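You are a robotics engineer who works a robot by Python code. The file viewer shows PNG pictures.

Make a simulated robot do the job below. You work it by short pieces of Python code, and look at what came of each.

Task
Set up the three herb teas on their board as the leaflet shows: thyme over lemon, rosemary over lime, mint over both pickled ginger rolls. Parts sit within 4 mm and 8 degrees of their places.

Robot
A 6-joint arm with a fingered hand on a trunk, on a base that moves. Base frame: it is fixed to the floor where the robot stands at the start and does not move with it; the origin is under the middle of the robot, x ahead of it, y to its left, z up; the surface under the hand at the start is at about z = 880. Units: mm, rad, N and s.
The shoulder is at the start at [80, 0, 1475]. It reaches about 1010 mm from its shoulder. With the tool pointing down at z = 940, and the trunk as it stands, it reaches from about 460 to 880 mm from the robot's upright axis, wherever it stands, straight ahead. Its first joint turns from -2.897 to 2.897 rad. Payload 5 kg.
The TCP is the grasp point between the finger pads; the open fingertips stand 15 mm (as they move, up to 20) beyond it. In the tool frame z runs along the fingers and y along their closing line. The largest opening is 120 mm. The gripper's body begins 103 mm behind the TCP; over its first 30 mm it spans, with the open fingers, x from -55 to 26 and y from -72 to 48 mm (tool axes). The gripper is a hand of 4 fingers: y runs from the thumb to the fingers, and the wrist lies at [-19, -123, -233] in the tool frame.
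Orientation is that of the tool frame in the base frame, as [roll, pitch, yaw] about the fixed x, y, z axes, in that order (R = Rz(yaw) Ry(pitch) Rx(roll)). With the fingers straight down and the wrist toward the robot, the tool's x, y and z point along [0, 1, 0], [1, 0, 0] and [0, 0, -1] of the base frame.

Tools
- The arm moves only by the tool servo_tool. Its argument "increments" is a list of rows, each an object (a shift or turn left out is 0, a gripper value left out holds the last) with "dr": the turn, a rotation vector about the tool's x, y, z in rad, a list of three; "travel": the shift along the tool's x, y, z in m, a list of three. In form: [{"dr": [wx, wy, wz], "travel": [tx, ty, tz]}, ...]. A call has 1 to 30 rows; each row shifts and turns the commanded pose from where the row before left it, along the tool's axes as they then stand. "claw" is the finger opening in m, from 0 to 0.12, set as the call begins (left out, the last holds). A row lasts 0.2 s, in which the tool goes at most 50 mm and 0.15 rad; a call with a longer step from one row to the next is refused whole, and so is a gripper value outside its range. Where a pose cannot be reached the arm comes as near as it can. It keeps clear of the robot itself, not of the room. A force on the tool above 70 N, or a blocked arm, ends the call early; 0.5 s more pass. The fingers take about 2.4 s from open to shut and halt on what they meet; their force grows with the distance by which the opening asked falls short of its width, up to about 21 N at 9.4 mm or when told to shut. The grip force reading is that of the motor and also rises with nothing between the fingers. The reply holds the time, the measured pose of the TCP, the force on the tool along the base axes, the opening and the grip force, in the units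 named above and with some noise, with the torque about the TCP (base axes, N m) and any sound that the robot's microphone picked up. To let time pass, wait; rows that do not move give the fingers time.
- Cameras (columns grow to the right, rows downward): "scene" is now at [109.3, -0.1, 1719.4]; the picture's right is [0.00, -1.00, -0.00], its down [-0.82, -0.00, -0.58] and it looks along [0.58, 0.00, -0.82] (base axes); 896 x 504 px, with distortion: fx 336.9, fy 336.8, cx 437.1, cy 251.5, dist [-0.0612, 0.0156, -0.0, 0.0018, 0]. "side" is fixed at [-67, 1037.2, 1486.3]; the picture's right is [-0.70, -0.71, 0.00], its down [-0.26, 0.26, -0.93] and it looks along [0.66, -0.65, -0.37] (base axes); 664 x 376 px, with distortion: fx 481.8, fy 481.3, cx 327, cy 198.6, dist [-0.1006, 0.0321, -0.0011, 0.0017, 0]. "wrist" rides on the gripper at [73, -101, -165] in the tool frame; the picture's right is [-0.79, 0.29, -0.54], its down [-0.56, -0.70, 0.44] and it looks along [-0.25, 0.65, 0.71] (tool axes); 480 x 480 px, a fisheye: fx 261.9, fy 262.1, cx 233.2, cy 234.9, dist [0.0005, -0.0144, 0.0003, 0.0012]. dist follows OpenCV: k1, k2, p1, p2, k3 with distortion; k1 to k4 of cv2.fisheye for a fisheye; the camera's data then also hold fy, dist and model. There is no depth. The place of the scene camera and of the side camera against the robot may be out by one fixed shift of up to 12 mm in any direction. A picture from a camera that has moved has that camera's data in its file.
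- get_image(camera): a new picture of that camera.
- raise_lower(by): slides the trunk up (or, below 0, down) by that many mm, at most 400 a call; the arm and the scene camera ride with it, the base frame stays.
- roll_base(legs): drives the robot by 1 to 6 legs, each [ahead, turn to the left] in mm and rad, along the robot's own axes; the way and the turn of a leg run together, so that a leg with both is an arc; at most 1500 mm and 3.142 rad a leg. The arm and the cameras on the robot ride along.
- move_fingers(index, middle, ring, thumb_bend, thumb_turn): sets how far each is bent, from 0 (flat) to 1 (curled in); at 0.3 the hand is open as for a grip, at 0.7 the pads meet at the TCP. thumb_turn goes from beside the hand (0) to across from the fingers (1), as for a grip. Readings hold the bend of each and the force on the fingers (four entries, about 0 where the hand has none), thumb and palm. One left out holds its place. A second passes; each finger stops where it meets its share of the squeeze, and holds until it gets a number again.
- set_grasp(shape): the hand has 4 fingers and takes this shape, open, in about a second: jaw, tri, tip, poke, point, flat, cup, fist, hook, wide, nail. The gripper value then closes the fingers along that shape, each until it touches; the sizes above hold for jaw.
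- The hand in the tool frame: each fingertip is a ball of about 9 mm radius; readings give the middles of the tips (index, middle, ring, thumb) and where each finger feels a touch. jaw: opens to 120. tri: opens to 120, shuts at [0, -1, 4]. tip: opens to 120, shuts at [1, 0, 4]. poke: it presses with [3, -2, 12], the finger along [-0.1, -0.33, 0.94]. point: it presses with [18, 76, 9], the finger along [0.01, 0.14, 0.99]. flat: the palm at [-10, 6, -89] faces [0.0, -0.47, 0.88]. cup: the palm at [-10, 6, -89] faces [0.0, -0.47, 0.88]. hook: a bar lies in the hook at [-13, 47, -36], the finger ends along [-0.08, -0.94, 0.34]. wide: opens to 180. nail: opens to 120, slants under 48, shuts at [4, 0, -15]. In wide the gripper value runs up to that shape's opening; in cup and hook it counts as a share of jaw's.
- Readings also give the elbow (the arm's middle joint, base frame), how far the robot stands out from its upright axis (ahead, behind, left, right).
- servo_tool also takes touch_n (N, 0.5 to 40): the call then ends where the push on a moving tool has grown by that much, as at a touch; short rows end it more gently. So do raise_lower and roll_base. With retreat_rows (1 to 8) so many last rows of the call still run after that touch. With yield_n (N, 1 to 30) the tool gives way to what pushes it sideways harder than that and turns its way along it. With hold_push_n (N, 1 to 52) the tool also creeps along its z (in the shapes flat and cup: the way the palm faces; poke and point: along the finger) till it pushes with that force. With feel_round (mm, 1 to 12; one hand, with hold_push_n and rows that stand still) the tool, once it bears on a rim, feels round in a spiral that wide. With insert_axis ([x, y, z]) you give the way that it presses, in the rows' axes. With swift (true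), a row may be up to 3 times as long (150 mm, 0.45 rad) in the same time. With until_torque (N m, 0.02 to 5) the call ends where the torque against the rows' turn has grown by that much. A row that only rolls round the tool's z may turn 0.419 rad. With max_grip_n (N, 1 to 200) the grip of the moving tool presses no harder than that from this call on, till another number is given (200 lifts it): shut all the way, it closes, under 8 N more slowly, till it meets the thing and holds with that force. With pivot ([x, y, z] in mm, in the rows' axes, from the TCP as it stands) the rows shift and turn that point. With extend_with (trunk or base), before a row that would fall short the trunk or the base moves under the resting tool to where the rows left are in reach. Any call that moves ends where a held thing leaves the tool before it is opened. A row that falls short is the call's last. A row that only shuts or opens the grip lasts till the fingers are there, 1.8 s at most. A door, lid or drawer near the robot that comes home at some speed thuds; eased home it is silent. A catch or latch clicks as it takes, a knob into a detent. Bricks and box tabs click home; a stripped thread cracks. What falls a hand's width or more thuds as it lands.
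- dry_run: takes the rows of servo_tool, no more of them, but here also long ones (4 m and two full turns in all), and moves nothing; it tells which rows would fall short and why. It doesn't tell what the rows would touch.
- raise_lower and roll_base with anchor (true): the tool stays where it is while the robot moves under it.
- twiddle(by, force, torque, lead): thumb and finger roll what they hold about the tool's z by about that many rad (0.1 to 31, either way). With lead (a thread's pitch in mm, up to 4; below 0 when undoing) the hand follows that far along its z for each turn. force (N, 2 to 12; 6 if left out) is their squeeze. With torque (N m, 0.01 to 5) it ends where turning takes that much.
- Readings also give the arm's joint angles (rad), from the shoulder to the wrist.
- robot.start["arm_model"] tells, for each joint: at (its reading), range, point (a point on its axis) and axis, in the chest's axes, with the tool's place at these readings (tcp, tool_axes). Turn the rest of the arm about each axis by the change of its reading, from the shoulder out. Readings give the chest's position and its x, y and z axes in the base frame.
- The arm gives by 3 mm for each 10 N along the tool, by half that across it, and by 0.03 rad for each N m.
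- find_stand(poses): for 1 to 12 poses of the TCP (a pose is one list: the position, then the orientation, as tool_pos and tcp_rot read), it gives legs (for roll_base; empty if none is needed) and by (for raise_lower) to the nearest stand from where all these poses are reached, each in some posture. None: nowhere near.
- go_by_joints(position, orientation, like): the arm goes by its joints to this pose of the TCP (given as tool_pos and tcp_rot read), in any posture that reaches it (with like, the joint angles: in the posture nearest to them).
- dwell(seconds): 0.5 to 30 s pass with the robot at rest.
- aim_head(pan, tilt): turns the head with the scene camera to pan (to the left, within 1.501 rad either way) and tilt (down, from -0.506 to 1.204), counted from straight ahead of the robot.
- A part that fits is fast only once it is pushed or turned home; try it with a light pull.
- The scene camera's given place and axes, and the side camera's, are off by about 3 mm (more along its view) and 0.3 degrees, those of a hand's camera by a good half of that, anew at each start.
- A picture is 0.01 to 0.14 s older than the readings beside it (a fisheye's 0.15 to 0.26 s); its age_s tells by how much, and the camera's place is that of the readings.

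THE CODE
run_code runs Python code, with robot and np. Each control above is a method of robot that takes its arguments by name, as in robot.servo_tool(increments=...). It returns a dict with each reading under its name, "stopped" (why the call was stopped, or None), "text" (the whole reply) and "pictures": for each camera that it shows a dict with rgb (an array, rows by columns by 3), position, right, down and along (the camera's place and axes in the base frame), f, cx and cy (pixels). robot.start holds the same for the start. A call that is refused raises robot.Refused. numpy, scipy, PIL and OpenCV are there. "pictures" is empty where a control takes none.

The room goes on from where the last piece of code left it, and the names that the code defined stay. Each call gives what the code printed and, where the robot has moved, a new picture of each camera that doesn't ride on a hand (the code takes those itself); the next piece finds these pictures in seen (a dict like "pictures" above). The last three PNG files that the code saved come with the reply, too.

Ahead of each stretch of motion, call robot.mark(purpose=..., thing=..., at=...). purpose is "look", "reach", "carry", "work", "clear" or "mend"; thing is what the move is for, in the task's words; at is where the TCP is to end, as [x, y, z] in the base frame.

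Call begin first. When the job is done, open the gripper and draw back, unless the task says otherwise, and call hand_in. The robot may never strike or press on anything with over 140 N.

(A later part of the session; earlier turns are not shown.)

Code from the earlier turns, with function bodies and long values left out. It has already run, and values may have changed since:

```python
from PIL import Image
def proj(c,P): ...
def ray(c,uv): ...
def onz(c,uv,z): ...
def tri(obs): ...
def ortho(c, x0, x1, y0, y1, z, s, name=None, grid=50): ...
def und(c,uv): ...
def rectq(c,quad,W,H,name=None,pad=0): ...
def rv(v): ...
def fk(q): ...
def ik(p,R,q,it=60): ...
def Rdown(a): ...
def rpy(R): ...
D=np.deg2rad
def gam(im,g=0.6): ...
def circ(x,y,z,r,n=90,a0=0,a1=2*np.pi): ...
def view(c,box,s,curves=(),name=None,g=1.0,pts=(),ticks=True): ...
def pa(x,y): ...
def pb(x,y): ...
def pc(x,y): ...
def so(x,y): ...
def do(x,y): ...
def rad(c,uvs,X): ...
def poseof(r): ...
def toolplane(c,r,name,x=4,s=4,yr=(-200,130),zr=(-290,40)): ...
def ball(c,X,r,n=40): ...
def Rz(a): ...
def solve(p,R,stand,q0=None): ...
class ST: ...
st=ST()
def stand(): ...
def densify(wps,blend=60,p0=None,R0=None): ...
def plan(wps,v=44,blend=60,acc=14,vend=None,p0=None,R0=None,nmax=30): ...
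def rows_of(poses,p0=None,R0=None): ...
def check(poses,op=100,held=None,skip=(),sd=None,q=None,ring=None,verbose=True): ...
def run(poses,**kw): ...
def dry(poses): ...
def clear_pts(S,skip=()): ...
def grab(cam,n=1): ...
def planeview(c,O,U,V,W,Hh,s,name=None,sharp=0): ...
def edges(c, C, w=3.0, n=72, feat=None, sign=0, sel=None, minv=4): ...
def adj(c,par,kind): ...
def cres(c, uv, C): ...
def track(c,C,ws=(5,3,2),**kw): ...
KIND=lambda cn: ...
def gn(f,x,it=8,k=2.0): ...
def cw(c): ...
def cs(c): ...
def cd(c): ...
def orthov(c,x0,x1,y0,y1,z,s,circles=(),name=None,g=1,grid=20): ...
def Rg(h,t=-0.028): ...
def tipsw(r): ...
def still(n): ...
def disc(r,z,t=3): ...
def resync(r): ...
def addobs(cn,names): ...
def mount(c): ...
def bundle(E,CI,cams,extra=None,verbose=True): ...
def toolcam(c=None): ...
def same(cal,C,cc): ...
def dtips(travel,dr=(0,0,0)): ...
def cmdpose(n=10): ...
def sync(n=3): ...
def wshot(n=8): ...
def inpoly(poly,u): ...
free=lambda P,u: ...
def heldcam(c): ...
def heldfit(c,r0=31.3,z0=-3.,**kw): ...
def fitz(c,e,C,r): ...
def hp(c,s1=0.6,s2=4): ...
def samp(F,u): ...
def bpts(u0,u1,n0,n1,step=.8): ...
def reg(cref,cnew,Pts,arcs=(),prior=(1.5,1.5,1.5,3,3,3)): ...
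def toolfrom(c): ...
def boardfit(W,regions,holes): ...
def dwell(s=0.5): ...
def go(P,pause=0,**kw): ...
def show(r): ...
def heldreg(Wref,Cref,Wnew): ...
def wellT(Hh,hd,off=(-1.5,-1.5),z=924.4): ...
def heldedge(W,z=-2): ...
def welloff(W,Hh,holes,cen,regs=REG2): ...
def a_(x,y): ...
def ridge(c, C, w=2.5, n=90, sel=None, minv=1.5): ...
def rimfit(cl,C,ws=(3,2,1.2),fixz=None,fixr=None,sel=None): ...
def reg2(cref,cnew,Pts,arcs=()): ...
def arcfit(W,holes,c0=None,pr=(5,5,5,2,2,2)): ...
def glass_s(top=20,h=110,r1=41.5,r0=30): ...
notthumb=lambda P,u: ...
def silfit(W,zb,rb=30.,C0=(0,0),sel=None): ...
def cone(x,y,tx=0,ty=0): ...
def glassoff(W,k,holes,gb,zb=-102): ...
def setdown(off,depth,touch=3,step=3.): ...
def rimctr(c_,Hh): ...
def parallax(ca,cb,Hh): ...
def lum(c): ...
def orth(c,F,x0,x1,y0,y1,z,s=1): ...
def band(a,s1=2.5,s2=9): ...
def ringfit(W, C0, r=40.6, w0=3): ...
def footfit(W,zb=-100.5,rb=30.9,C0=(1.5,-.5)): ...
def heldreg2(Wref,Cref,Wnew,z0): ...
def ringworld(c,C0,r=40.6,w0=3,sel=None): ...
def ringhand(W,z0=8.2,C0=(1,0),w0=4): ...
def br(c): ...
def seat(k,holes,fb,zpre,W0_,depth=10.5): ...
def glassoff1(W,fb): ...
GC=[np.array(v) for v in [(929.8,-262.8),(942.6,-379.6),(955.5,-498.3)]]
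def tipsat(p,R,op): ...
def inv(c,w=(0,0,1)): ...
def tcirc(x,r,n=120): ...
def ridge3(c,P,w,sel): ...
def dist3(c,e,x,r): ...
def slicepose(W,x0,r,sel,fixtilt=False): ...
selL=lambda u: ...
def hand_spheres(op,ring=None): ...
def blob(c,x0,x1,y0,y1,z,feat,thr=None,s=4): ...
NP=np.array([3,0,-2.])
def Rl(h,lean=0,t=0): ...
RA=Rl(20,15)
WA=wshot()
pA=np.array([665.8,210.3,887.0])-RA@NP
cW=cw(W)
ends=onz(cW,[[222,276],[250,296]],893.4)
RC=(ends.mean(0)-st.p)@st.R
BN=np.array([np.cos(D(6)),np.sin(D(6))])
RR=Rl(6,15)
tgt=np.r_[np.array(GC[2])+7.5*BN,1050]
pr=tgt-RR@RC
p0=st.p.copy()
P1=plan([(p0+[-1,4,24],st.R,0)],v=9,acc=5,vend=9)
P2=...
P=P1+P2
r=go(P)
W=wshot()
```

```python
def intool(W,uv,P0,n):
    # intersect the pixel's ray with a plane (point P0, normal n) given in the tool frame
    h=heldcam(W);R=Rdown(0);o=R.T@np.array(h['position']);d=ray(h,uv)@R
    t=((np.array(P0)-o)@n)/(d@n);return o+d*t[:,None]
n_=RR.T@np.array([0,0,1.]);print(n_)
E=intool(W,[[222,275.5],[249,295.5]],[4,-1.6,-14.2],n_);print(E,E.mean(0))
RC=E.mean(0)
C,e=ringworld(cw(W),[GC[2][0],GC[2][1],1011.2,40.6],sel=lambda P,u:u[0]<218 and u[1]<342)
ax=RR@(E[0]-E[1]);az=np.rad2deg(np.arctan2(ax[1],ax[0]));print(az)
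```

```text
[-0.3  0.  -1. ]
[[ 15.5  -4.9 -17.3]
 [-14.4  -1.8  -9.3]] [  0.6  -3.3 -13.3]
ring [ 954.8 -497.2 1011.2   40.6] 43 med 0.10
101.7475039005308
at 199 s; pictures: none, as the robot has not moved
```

```python
G3=np.array([955.2,-497.8]);RC=np.array([1,-2.2,-13.7])
RR=Rl(0.5,15)
pr=np.r_[G3+7.6*BN,0]-RR@RC;pr[2]=1020.5;print(pr)
P=plan([(pr,RR,0)],v=8,acc=6,vend=3)
r=go(P,pause=1,touch_n=1.5)
robot.mark(purpose='clear',thing='first pickled ginger roll',at=list(pr))
r=run(still(3),claw=0.024);print(r['text'][-300:])
dwell()
W=wshot();Wg3=W
view(cw(W),(90,230,290,390),5.5,curves=[circ(*G3,1011.2,40.6),circ(*G3,911,27.5)],name='a.png')
orthov(cw(W),915,995,-538,-458,918.5,10,circles=[(*G3,27.5),(*G3,1)],name='b.png',grid=10,g=.8)
```

```text
[ 965.  -501.5 1020.5]
t 201.0 pos [964.8, -502.5, 1021.6] err [-0.2 -1.   1.1] F [0.4, 0.6, 0.1] open 9.4 grip 3.1 ff [3.2, 0.1, 0.1, 0.1, 3.2, 0.0] cz 1386.5  {'touch': [[5.4, 5.7, -13.4], None, None, [3.6, -8.3, -15.0]]}
t 202.6 pos [964.7, -502.5, 1021.7] err [-0.3 -1.   1.2] F [-0.5, 0.7, 0.0] open 24.5 grip 0.2 ff [0.0, 0.0, 0.0, 0.1, 0.0, 0.0] cz 1386.5  {'mean force': [-0.16, 0.06, -0.05], 'heard': 'thud'}
k travel left (down, up): [-665.0, 175.0]
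robot x, y, heading: [98.3, -222.5, -0.046]
stands out: [947.0, 296.0, 338.0, 338.0]
chest position: [101.1, -224.4, 1386.5]
chest axes: [[0.9989, -0.0461, -0.0001], [0.0461, 0.9989, 0.0001], [0.0001, -0.0001, 1.0]]
head pan, tilt: [0.003, 0.958]
heard: thud
at 203 s; pictures: scene, side, a.png, b.png
```

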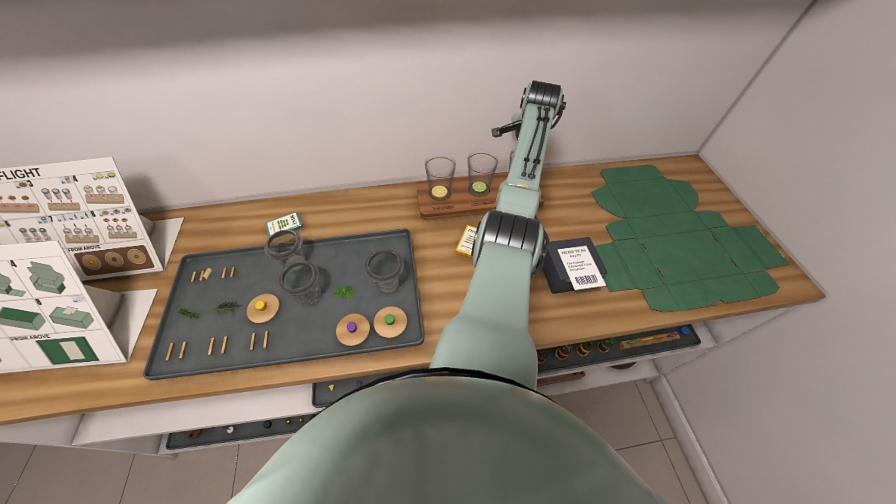

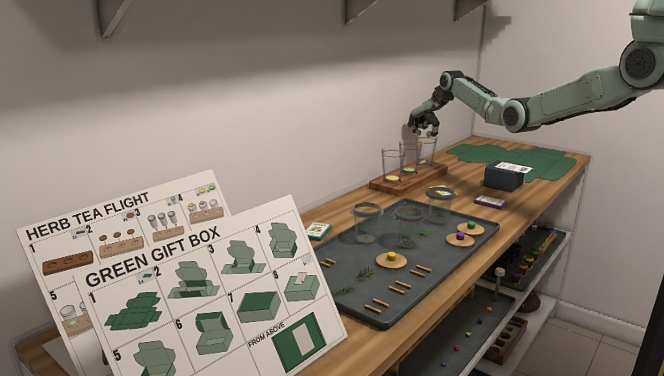

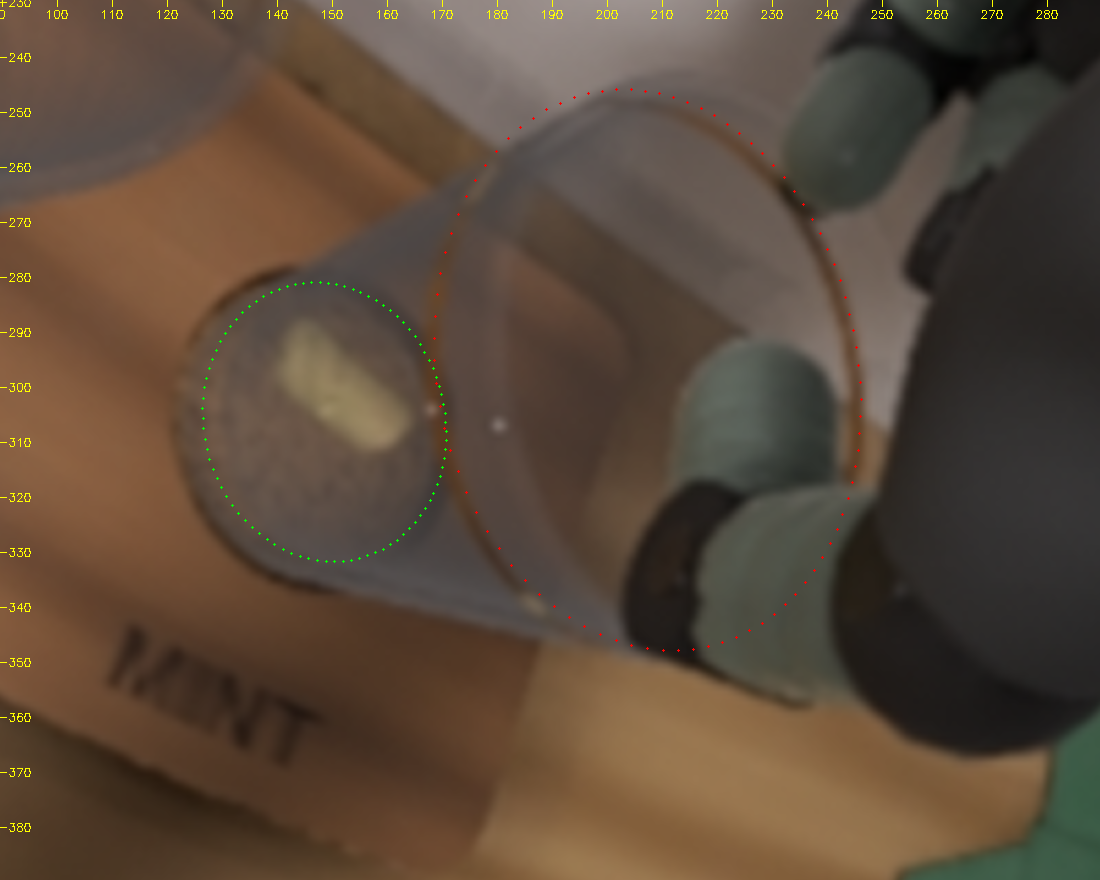

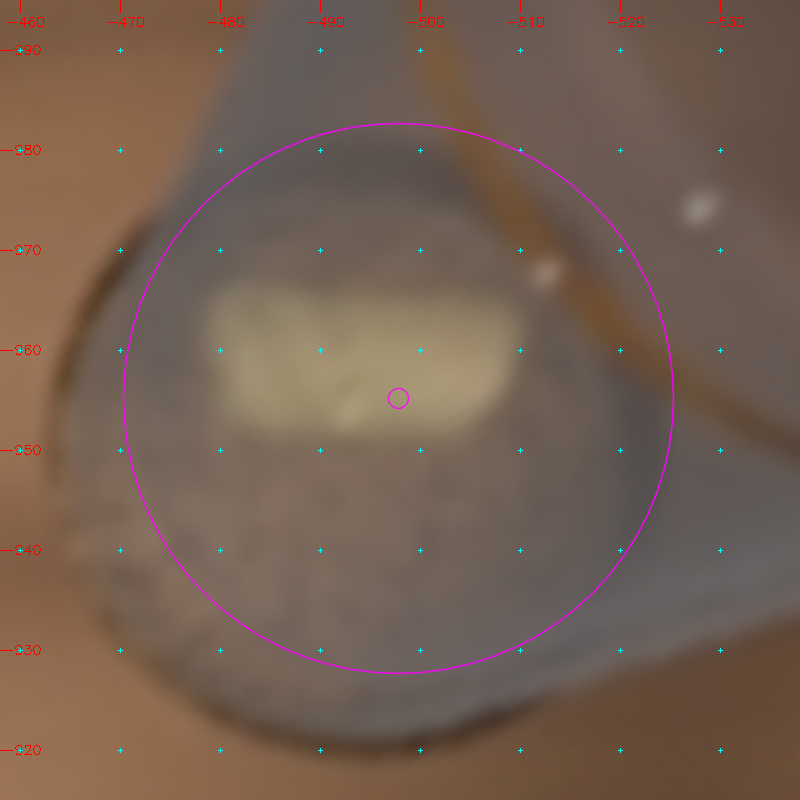

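```python
ims=[]
for nm in ['WA','Wg1','Wl','Wlem','WL','Wi','Wh']:
    c=cw(globals()[nm]);u=proj(c,np.array([683,357,893.]));print(nm,np.array(c['position']).round(0),u.round(0))
for nm in ['WA','Wg1','WL','Wl','Wlem','W2']:
    c=cw(globals()[nm]);ims.append(orthov(c,648,718,330,400,893.4,7,grid=10,g=.9))
Image.fromarray(np.vstack([np.hstack(ims[:3]),np.hstack(ims[3:])])).save('a.png')
```

```text
WA [ 534.  278. 1053.] [135. 131.]
Wg1 [ 533.  274. 1023.] [152. 109.]
Wl [ 563.  287. 1066.] [195. 231.]
Wlem [ 608.  175. 1070.] [188. 169.]
WL [ 564.  289. 1151.] [162. 268.]
Wi [ 829. -194. 1178.] [-171.  183.]
Wh [ 853. -297. 1177.] [-211.  205.]
at 203 s; pictures: a.png
```

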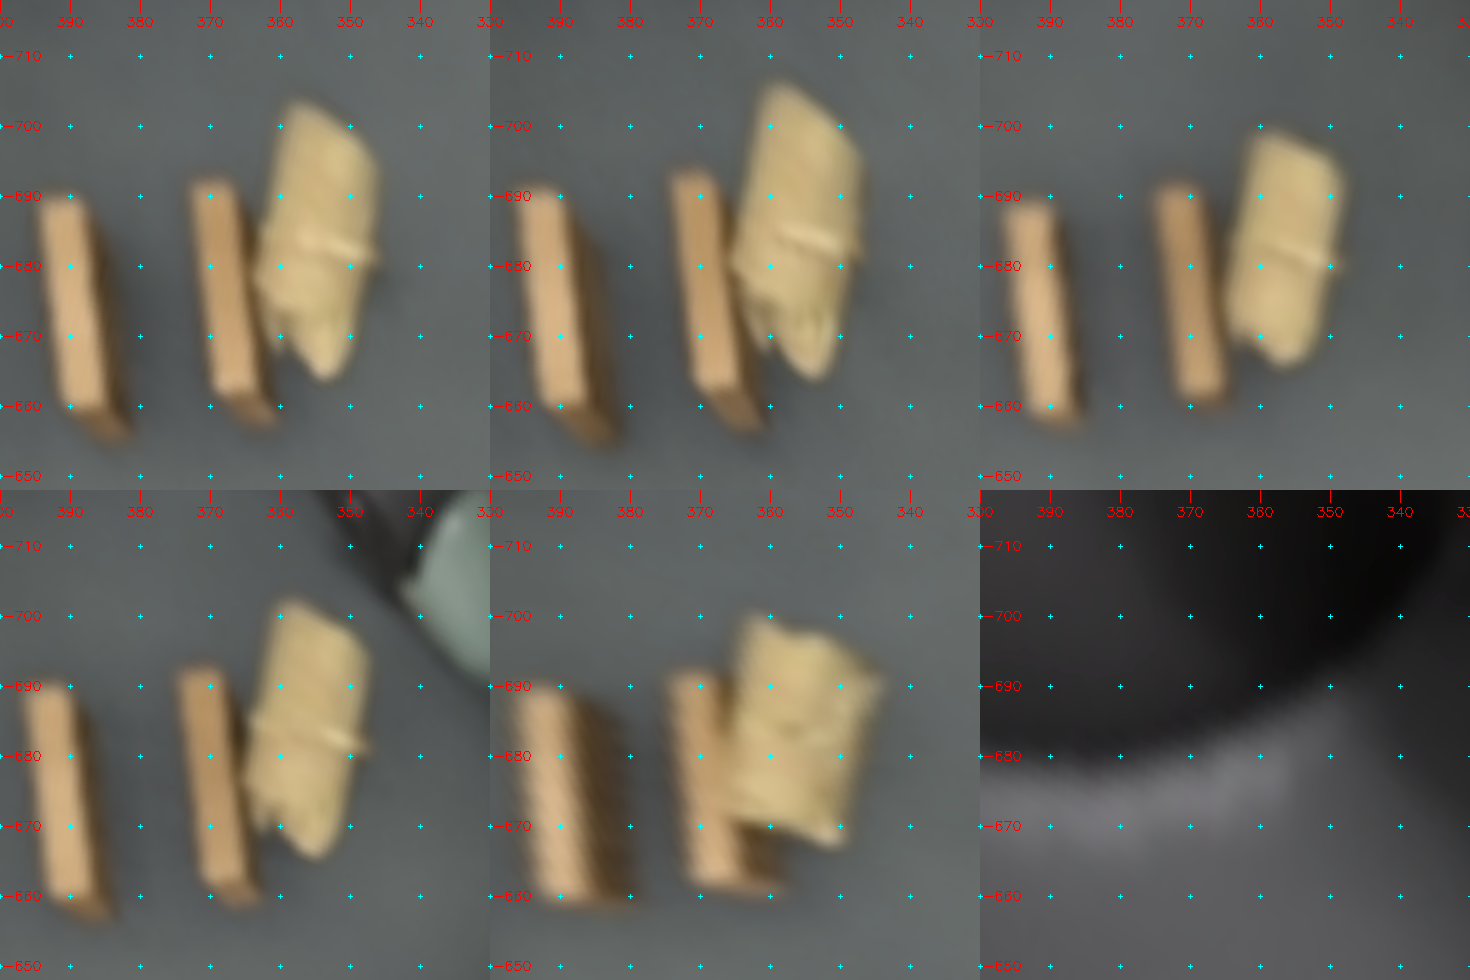

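```python
print(st.r['fingertips'])
NB=np.array([2.3,-0.5,-15.])
RB=Rl(-6,-12);tB=np.array([683.3,354.2,895.2]);pB=tB-RB@NB;print(pB)
p0=st.p.copy()
P=plan([(p0+[-8,8,42],Rl(0,12),25),(np.array([800,-130,1065]),Rl(-2,0),80),(np.array([700,270,1030]),Rl(-6,-10),70),(pB+[0,-3,70],RB,30),(pB+[0,0,22],RB,0)],v=44,acc=12,vend=7)
q=check(P,38);print([p.round(0) for p,R in P])
q=check([(pB,RB)],38,q=q)
for h,l in((-84,-15),(-84,-25),(-88,-20)):
    R=Rl(h,l);check([(np.array([945,-498,1020.]),R)],38,q=st.r['joint angles']);print(solve(np.array([945,-498,1020.]),R,stand(),np.array(st.r['joint angles']))[0].round(2))
orthov(cw(WA),690,780,300,400,900,8,grid=10,g=.7,name='a.png')
print([ (j['range']) for j in robot.start['arm_model']['joints']] if 'joints' in robot.start['arm_model'] else robot.start['arm_model'])
```

```text
[[3.4, 21.9, -15.1], [-11.6, -4.4, -56.2], [-32.5, -8.6, -65.2], [3.1, -21.8, -16.2]]
[683.9 355.  880. ]
28 rows; ik err 0.0 q4 0.85..1.86 q6 -1.79..-1.17 q2min 0.55 dqmax 0.15 | near: {'hand-G3': (9, 0), 'hand-wall': (6, 0), 'hand-top': (25, 27)}
[array([ 963., -499., 1032.]), array([ 958., -493., 1053.]), array([ 944., -464., 1063.]), array([ 927., -425., 1063.]), array([ 911., -386., 1063.]), array([ 894., -347., 1064.]), array([ 877., -308., 1064.]), array([ 860., -270., 1064.]), array([ 844., -231., 1064.]), array([ 827., -192., 1065.]), array([ 811., -152., 1064.]), array([ 798., -113., 1062.]), array([ 786.,  -72., 1060.]), array([ 775.,  -31., 1056.]), array([ 765.,   10., 1053.]), array([ 755.,   51., 1049.]), array([ 745.,   92., 1046.]), array([ 734.,  132., 1042.]), array([ 724.,  173., 1038.]), array([ 714.,  214., 1035.]), array([ 704.,  254., 1025.]), array([ 696.,  291., 1006.]), array([690., 320., 982.]), array([686., 341., 959.]), array([684.,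 351., 936.]), array([684., 354., 918.]), array([684., 355., 907.]), array([684., 355., 902.])]
1 rows; ik err 0.0 q4 0.90..0.90 q6 -1.19..-1.19 q2min 0.75 dqmax 0.00 | near: {'hand-top': (3, 0)}
1 rows; ik err 0.0 q4 0.88..0.88 q6 -1.40..-1.40 q2min 0.96 dqmax 0.00 | near: {'hand-G3': (-2, 0), 'hand-G2': (23, 0)}
[ 0.2  1.   0.   0.9 -0.5 -1.4  1.3]
1 rows; ik err 0.0 q4 1.10..1.10 q6 -1.33..-1.33 q2min 0.83 dqmax 0.00 | near: {'hand-G3': (-2, 0), 'hand-G2': (23, 0)}
[ 0.2  0.8  0.   1.1 -0.5 -1.3  1.3]
1 rows; ik err 0.0 q4 0.96..0.96 q6 -1.39..-1.39 q2min 0.91 dqmax 0.00 | near: {'hand-G3': (-2, 0), 'hand-G2': (22, 0)}
[ 0.2  0.9  0.   1.  -0.6 -1.4  1.4]
{'at': [1.1006, 0.91892, 0.0, 1.2699, 0.58556, -1.81357, -0.84596], 'range': [[-2.86234, 2.86234], [-1.15192, 2.16421], [0.0, 0.0], [0.03491, 2.56563], [-2.86234, 2.86234], [-2.00713, 2.00713], [-3.00197, 3.00197]], 'point': [[79.9, 0.3, 105.1], [79.9, 0.3, 0.1], [123.9, -86.3, -74.0], [237.1, -309.2, -216.1], [287.4, -408.2, -184.6], [372.8, -576.1, -50.6], [414.9, -576.1, -106.5]], 'axis': [[0.0001, -0.0002, -1.0], [-0.8915, -0.453, 0.0], [0.0, 0.0, 0.0], [-0.8915, -0.453, 0.0], [0.3691, -0.7265, 0.5796], [-0.5978, -0.6631, -0.4504], [0.6019, -0.0003, -0.7986]], 'slides': [False, False, False, False, False, False, False], 'tcp': [495.7, -556.7, -283.6], 'tool_axes': [[0.0001, 1.0, -0.0003], [1.0, -0.0001, 0.0001], [0.0001, -0.0003, -1.0]]}
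at 203 s; pictures: a.png
```

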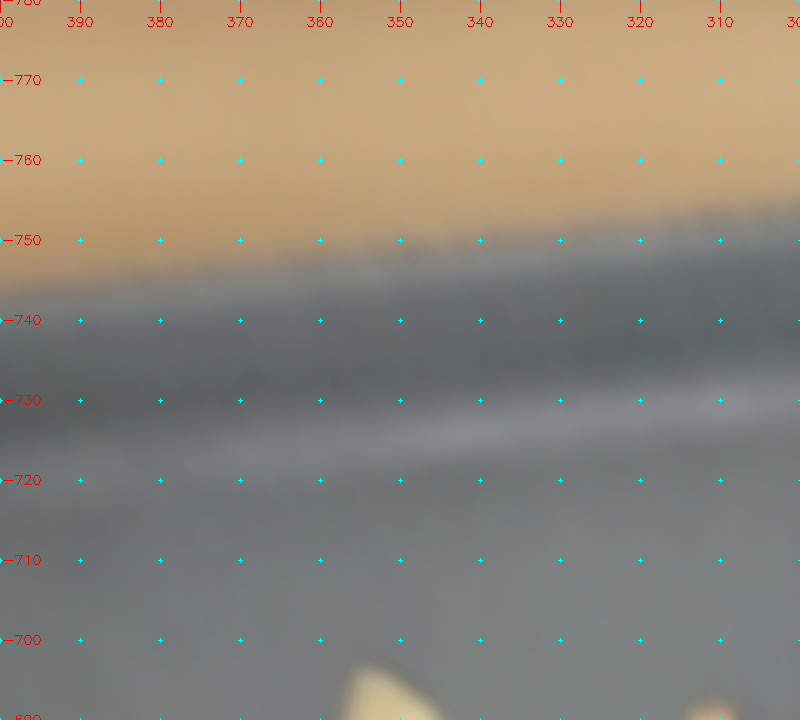

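```python
P=plan([(p0+[-16,10,42],Rl(0,12),25),(np.array([800,-130,1065]),Rl(-2,0),80),(np.array([700,270,1030]),Rl(-6,-10),70),(pB+[0,-3,70],RB,30),(pB+[0,0,22],RB,0)],v=44,acc=12,vend=7)
check(P,38)
robot.mark(purpose='reach',thing='second pickled ginger roll',at=list(pB))
r=go(P,pause=1,claw=0.038)
WB=wshot();cB=cw(WB);print(r['fingertips'])
view(cB,(150,200,310,360),6,name='a.png')
orthov(cB,643,723,320,400,893.4,10,circles=[(683.3,354.2,1)],name='b.png',grid=10)
S8=cs(grab('scene',10))
orthov(S8,915,995,-538,-458,918.5,10,circles=[(*G3,27.5),(*G3,1)],name='c.png',grid=10,g=.8)
```

```text
28 rows; ik err 0.0 q4 0.86..1.86 q6 -1.79..-1.18 q2min 0.55 dqmax 0.15 | near: {'hand-G3': (8, 0), 'hand-wall': (8, 0), 'hand-top': (25, 27)}
t 209.1 pos [685.2, 355.5, 903.7] err [1.3 0.5 1.7] F [0.4, -0.6, 0.2] open 36.6 grip 0.1 ff [0.1, 0.0, 0.0, 0.0, 0.0, 0.1] cz 1386.5  
[[2.9, 27.9, -13.9], [-11.6, -4.4, -56.2], [-32.5, -8.6, -65.2], [3.1, -28.9, -16.0]]
at 209 s; pictures: scene, side, a.png, b.png, c.png
```

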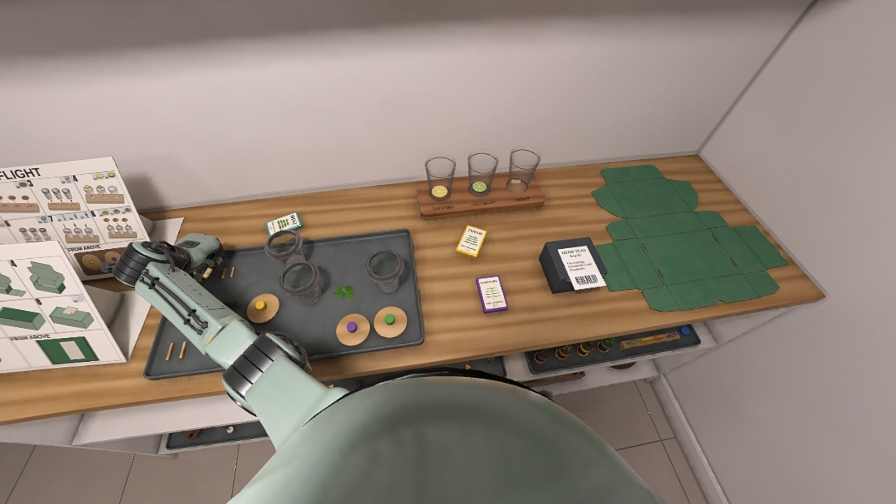

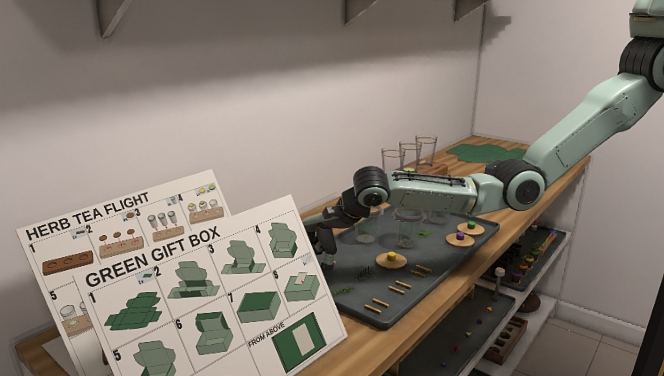

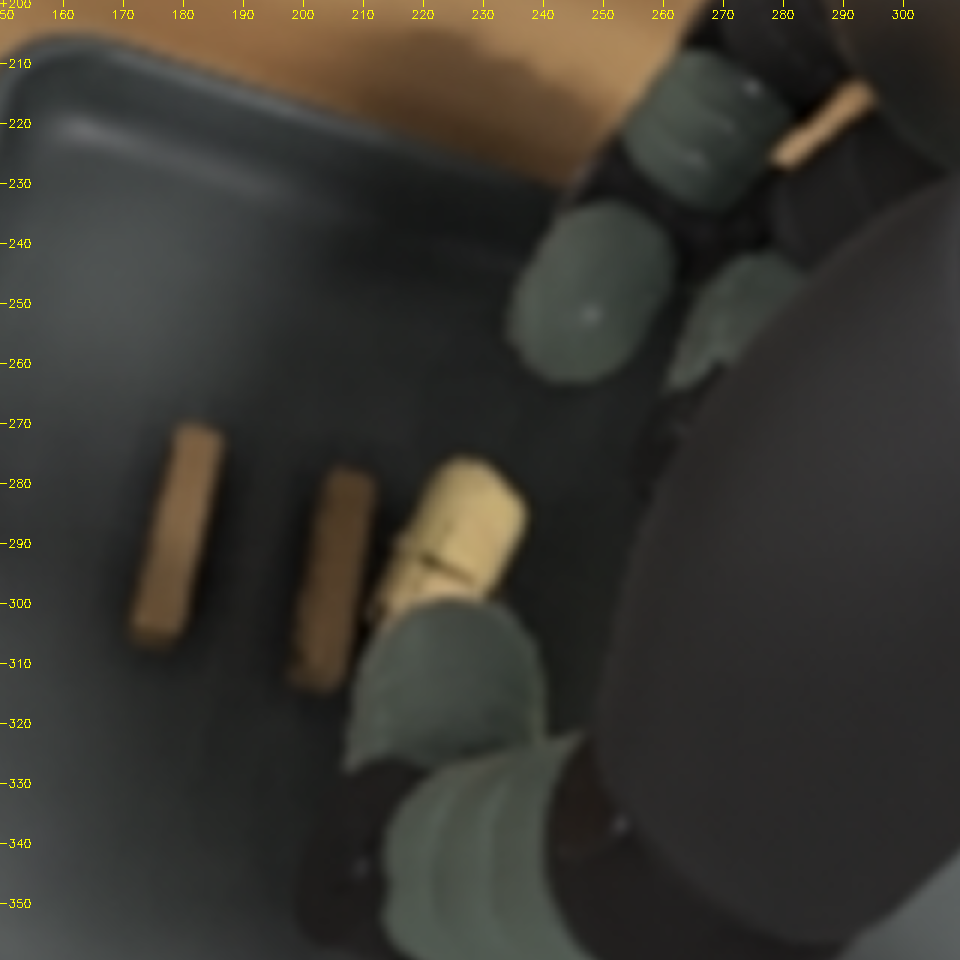

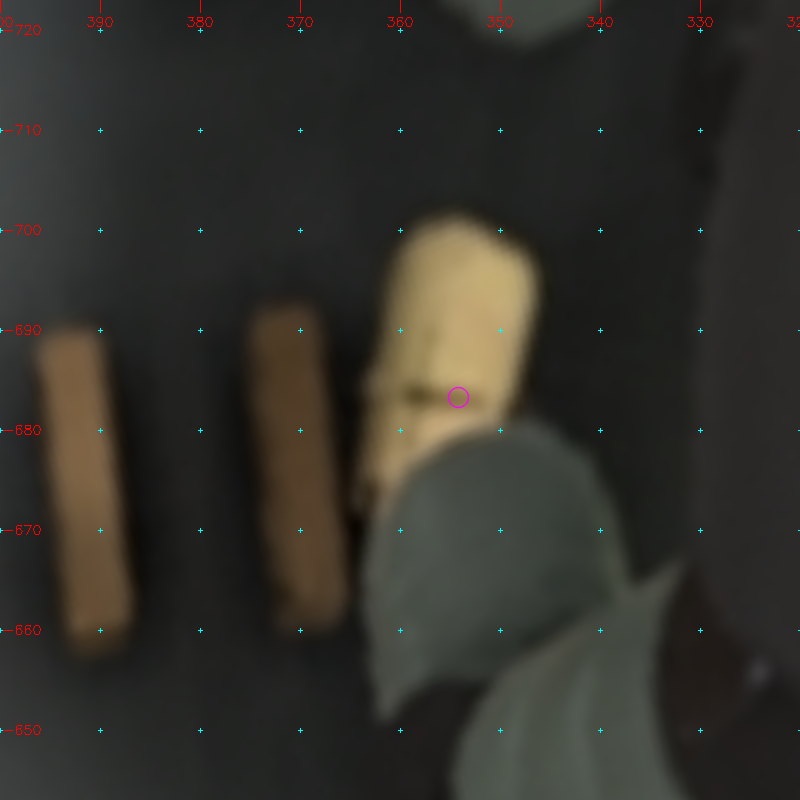

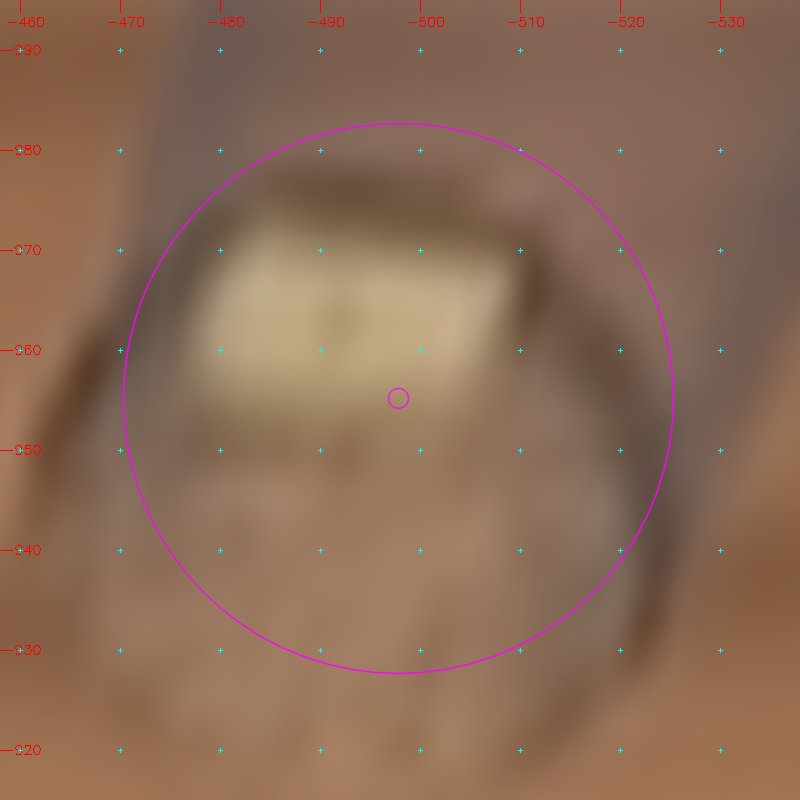

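```python
RB=Rl(-5,-12);NB=np.array([3,-0.5,-15.]);tB=np.array([683.3,353.6,896.2]);pB=tB-RB@NB;print(pB)
P=plan([(pB+[0,0,1.5],RB,0)],v=9,acc=7,vend=3)
r=go(P)
r=run(still(4),hold_push_n=2.5);sync()
```

```text
[683.8 353.7 880.9]
t 210.2 pos [684.7, 353.7, 882.6] err [ 0.9 -0.   0.2] F [0.3, -0.3, -0.3] open 36.6 grip 0.0 ff [0.1, 0.0, 0.0, 0.0, 0.0, 0.1] cz 1386.6  
t 211.2 pos [684.0, 355.3, 880.5] err [ 0.2  1.6 -1.9] F [-0.4, 0.6, 2.1] open 36.7 grip 0.2 ff [1.0, 0.0, 0.1, 0.0, 1.2, 0.1] cz 1386.6  {'mean force': [-0.16, 0.01, 0.04], 'touch': [[-2.6, 22.0, -7.3], None, None, [-1.2, -20.8, -5.6]]}
sync [ 0.   1.7 -3.9] [ 0.5 -0.  -0.2]
at 211 s; pictures: scene, side
```

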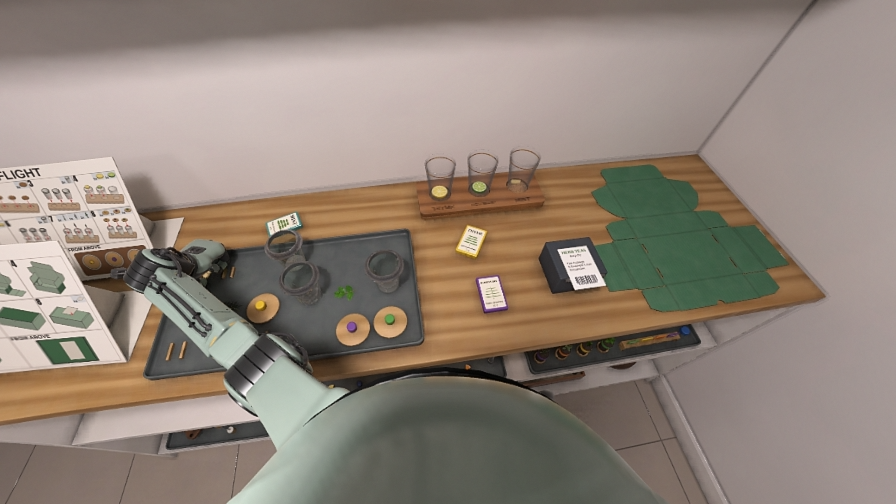

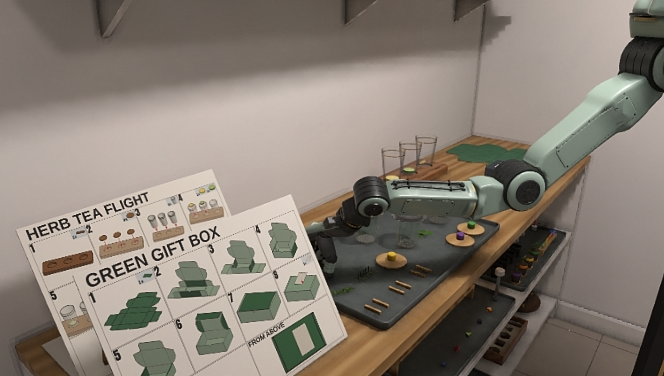

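```python
r=run(still(6),hold_push_n=2.5,claw=0.0,max_grip_n=5);sync()
print(r['fingertips'],r['finger forces'])
W=wshot(4);view(cw(W),(180,200,300,320),7,name='a.png')
```

```text
t 212.9 pos [681.9, 356.4, 879.8] err [-2.   0.9  1.3] F [-3.6, -0.3, 2.9] open 21.6 grip 5.1 ff [4.3, 0.1, 0.0, 0.0, 10.2, 0.1] cz 1384.6  {'mean force': [-1.52, -0.46, 2.28], 'touch': [[5.6, 8.5, -13.9], None, None, [4.1, -19.5, -10.9]]}
sync [-0.1 -0.   0.1] [-0.1 -0.   0. ]
[[5.3, 15.1, -14.9], [-10.9, -4.6, -59.3], [-33.2, -7.4, -70.0], [2.6, -26.1, -17.7]] [4.3, 0.1, 0.0, 0.0, 10.2, 0.1]
at 213 s; pictures: scene, side, a.png
```

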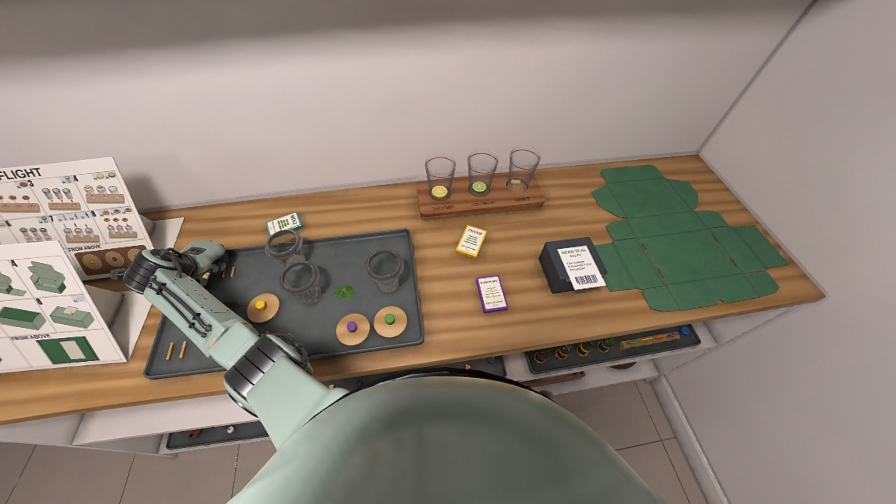

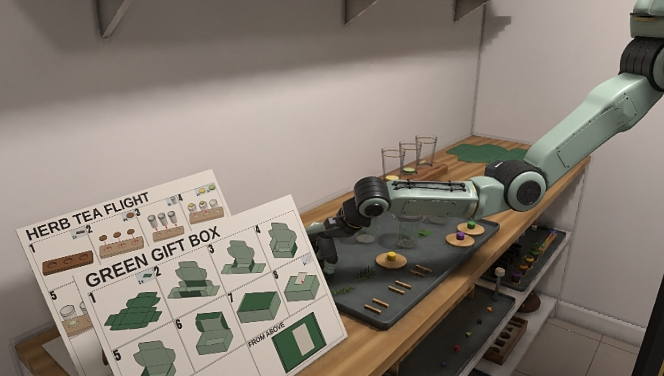

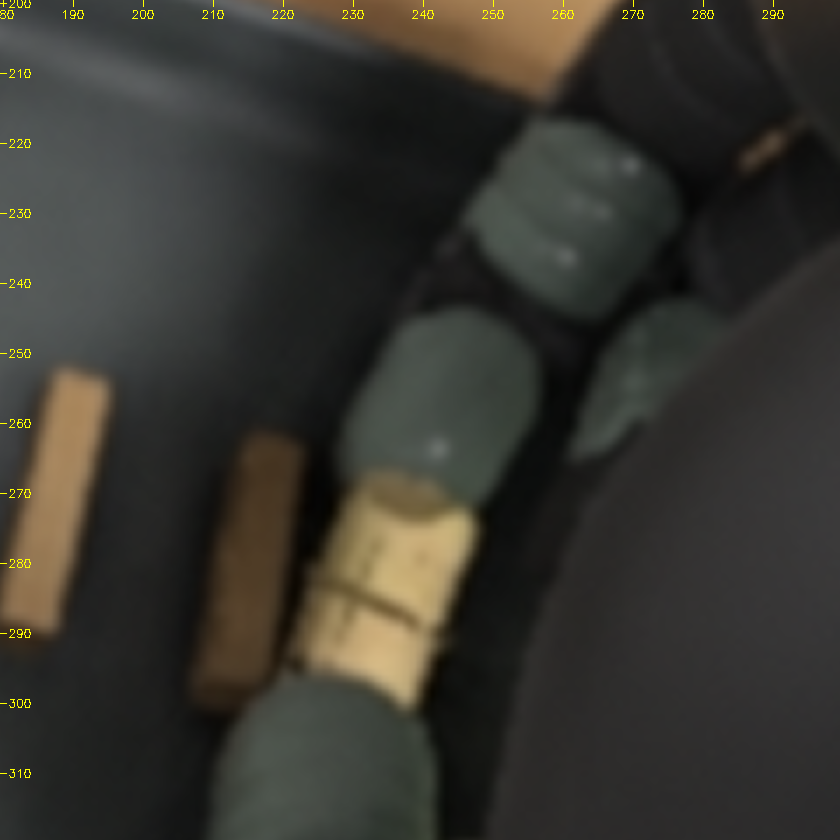

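```python
robot.mark(purpose='carry',thing='second pickled ginger roll',at=[945,-496,1020])
p0=st.p.copy()
P1=plan([(p0+[-1.5,-2.5,22],st.R,0)],v=8,acc=4,vend=8)
r=go(P1);print(r['fingertips'])
W=wshot(4);view(cw(W),(180,200,300,320),7,name='a.png')
```

```text
t 214.2 pos [683.2, 352.4, 899.9] err [ 1.  -0.5 -0.7] F [-1.2, 0.2, 0.6] open 21.5 grip 4.4 ff [4.3, 0.0, 0.0, 0.0, 4.3, 0.1] cz 1385.4  {'touch': [[5.4, 7.5, -14.8], None, None, [3.5, -18.3, -16.4]]}
[[5.3, 15.1, -14.9], [-11.0, -3.8, -66.1], [-32.7, -6.1, -74.3], [2.6, -26.1, -17.7]]
at 214 s; pictures: scene, side, a.png
```

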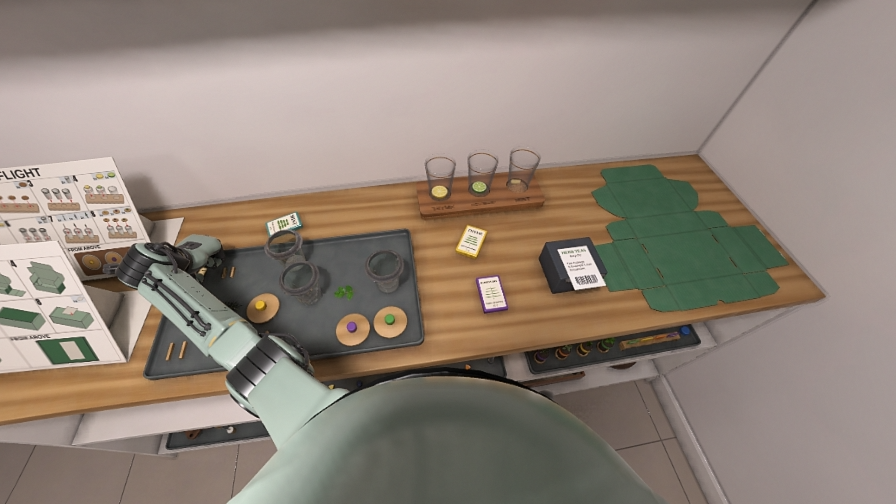

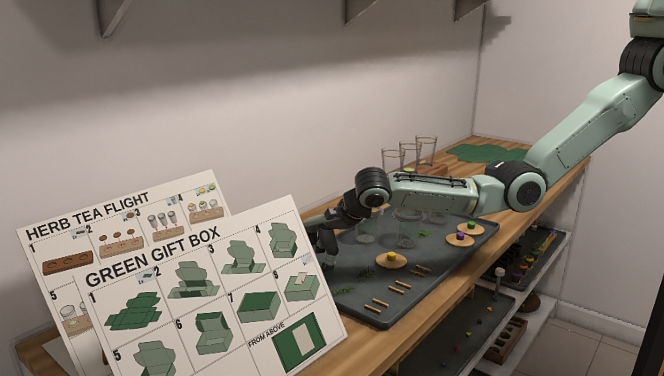

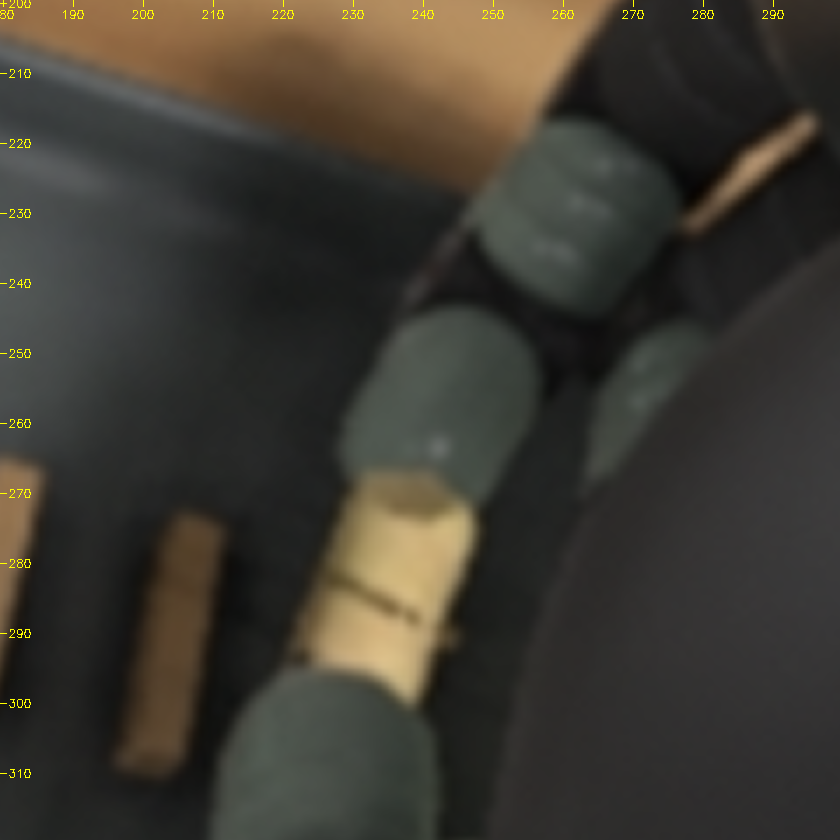

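```python
Wg4=W
E=intool(W,[[238.5,271],[229.5,297]],[4,-5,-14.5],np.array([0,0,1.]));print(E)
RC=np.array([4,-5.4,-14.5])
RR=Rl(-87,-20)
pr=np.array([945.5,-497.5,0])-RR@RC;pr[2]=1037;print(pr)
p0=st.p.copy()
P=plan([(p0+[4,-20,110],Rl(-9,-12),60),(np.array([730,130,1050]),Rl(-25,-14),80),(np.array([850,-260,1070]),Rl(-65,-18),80),(pr+[-6,15,28],RR,30),(pr,RR,0)],v=42,acc=12,vend=7)
check(P,22);print([p.round(0) for p,R in P])
```

```text
[[  3.4   8.5 -14.5]
 [  3.1 -15.  -14.5]]
[ 947.  -502.8 1037. ]
28 rows; ik err 0.0 q4 0.98..1.85 q6 -1.83..-1.28 q2min 0.54 dqmax 0.12 | near: {'hand-G3': (15, 27)}
[array([683., 351., 912.]), array([684., 347., 936.]), array([685., 339., 970.]), array([ 690.,  316., 1004.]), array([ 698.,  280., 1021.]), array([ 706.,  240., 1029.]), array([ 715.,  200., 1036.]), array([ 724.,  160., 1043.]), array([ 734.,  121., 1049.]), array([ 745.,   81., 1052.]), array([ 757.,   41., 1055.]), array([ 769.,    2., 1057.]), array([ 782.,  -38., 1059.]), array([ 794.,  -77., 1061.]), array([ 806., -117., 1063.]), array([ 818., -157., 1065.]), array([ 830., -196., 1067.]), array([ 843., -236., 1068.]), array([ 857., -275., 1069.]), array([ 871., -313., 1069.]), array([ 887., -352., 1068.]), array([ 902., -390., 1067.]), array([ 917., -427., 1066.]), array([ 929., -457., 1066.]), array([ 938., -480., 1062.]), array([ 944., -494., 1051.]), array([ 946., -501., 1041.]), array([ 947., -503., 1037.])]
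at 214 s; pictures: none, as the robot has not moved
```

```python
r=go(P);dwell()
print(st.r['fingertips'],st.r['finger forces'])
W=wshot();Wg5=W
view(cw(W),(130,200,330,400),5,curves=[circ(*G3,1011.2,40.6),circ(*G3,911,27.5)],name='a.png')
orthov(cw(W),915,995,-538,-458,918.5,10,circles=[(*G3,27.5),(*G3,1)],name='b.png',grid=10,g=.8)
```

```text
t 220.8 pos [948.4, -502.6, 1036.5] err [ 1.4  0.2 -0.5] F [0.1, -0.7, 0.8] open 21.5 grip 5.1 ff [4.0, 0.0, 0.0, 0.0, 4.0, 0.0] cz 1385.4  {'touch': [[4.9, 8.7, -14.6], None, None, [2.7, -18.6, -17.3]]}
[[5.3, 15.1, -14.9], [-10.9, -3.7, -67.3], [-32.7, -6.1, -74.3], [2.6, -26.1, -17.7]] [3.9, 0.0, 0.1, 0.1, 3.9, 0.0]
at 221 s; pictures: scene, side, a.png, b.png
```

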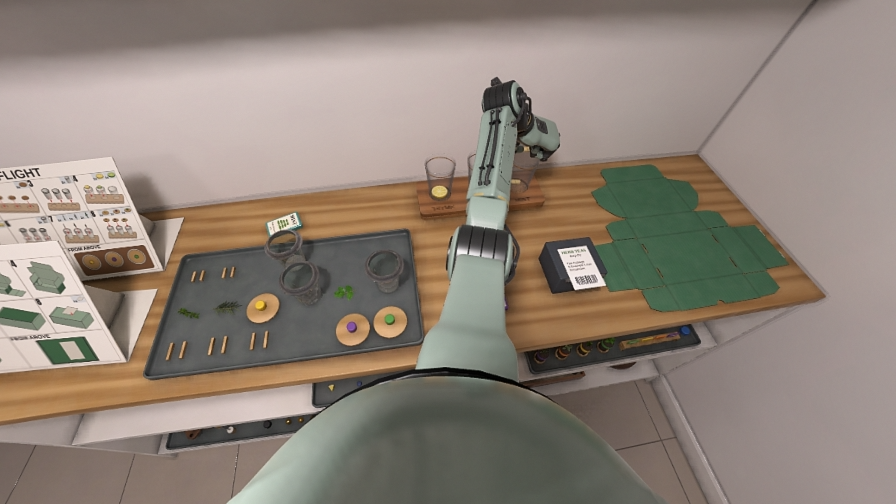

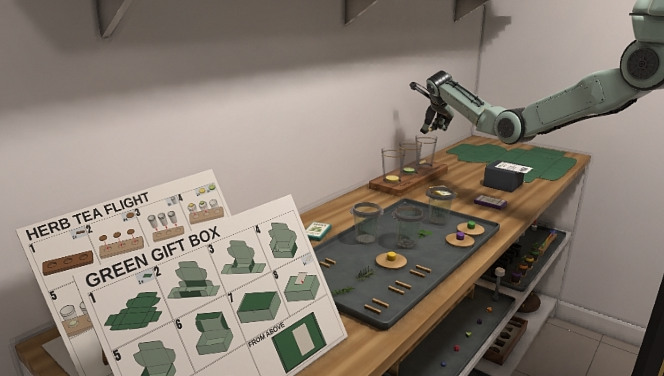

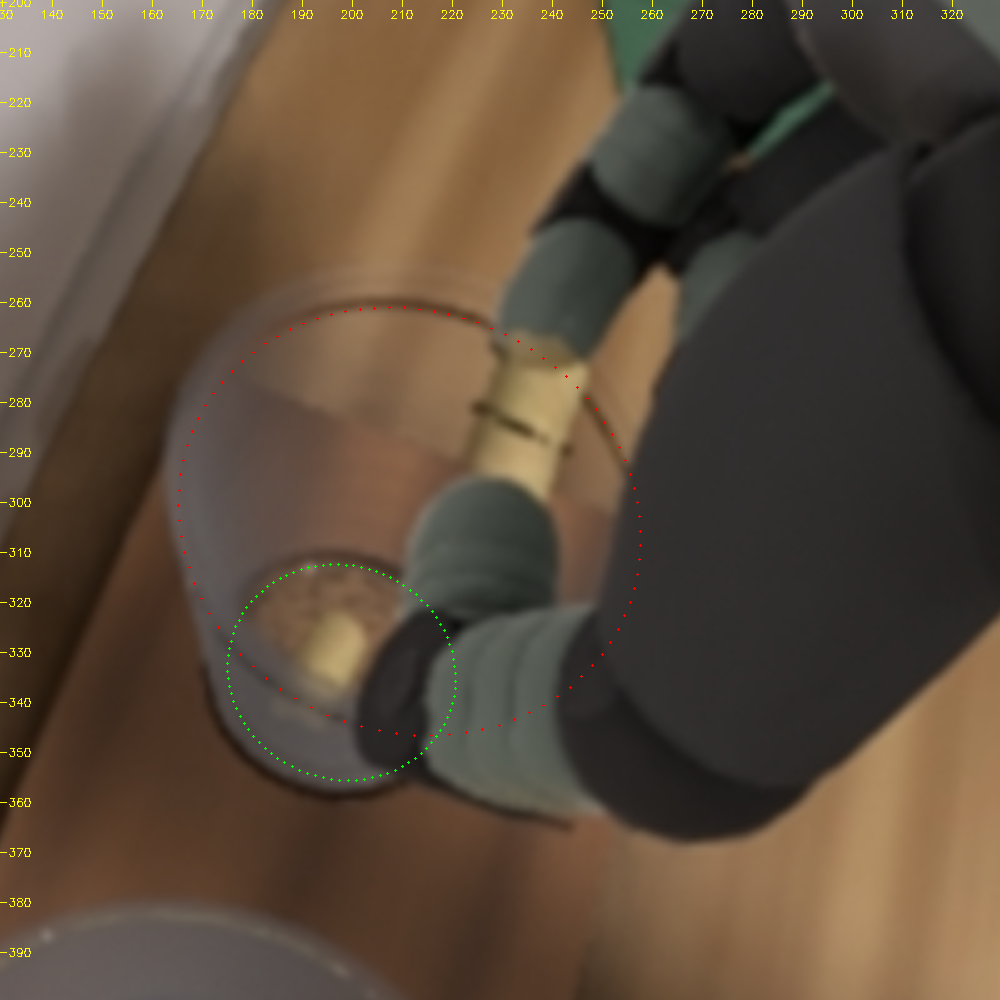

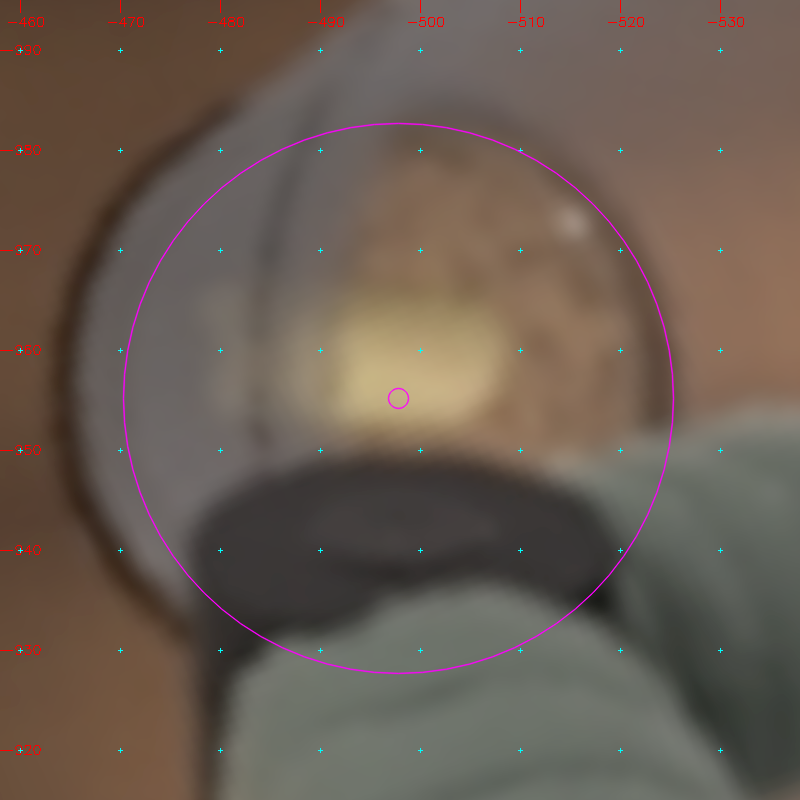

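```python
RR=Rl(-86,-20)
RC=np.array([3.6,-3.0,-14.8])
pr=np.array([946.2,-498.5,0])-RR@RC;pr[2]=1021;print(pr)
P=plan([(pr,RR,0)],v=7,acc=6,vend=3)
r=go(P,pause=2,touch_n=1.5,claw=0.0185);print(r['fingertips'])
W=wshot(4)
view(cw(W),(130,200,330,400),5,curves=[circ(*G3,1011.2,40.6),circ(*G3,911,27.5)],name='a.png')
```

```text
[ 948.1 -501.4 1021. ]
t 222.8 pos [948.6, -500.7, 1020.1] err [ 0.5  0.7 -0.9] F [0.2, 0.2, -0.4] open 21.5 grip 5.4 ff [4.0, 0.0, 0.0, 0.0, 4.0, 0.0] cz 1385.4  {'mean force': [-0.05, 0.13, -0.29], 'touch': [[4.6, 9.0, -14.6], None, None, [1.8, -18.0, -16.1]]}
[[5.3, 15.1, -14.9], [-10.9, -3.7, -67.3], [-32.7, -6.1, -74.3], [2.6, -26.1, -17.7]]
at 223 s; pictures: scene, side, a.png
```

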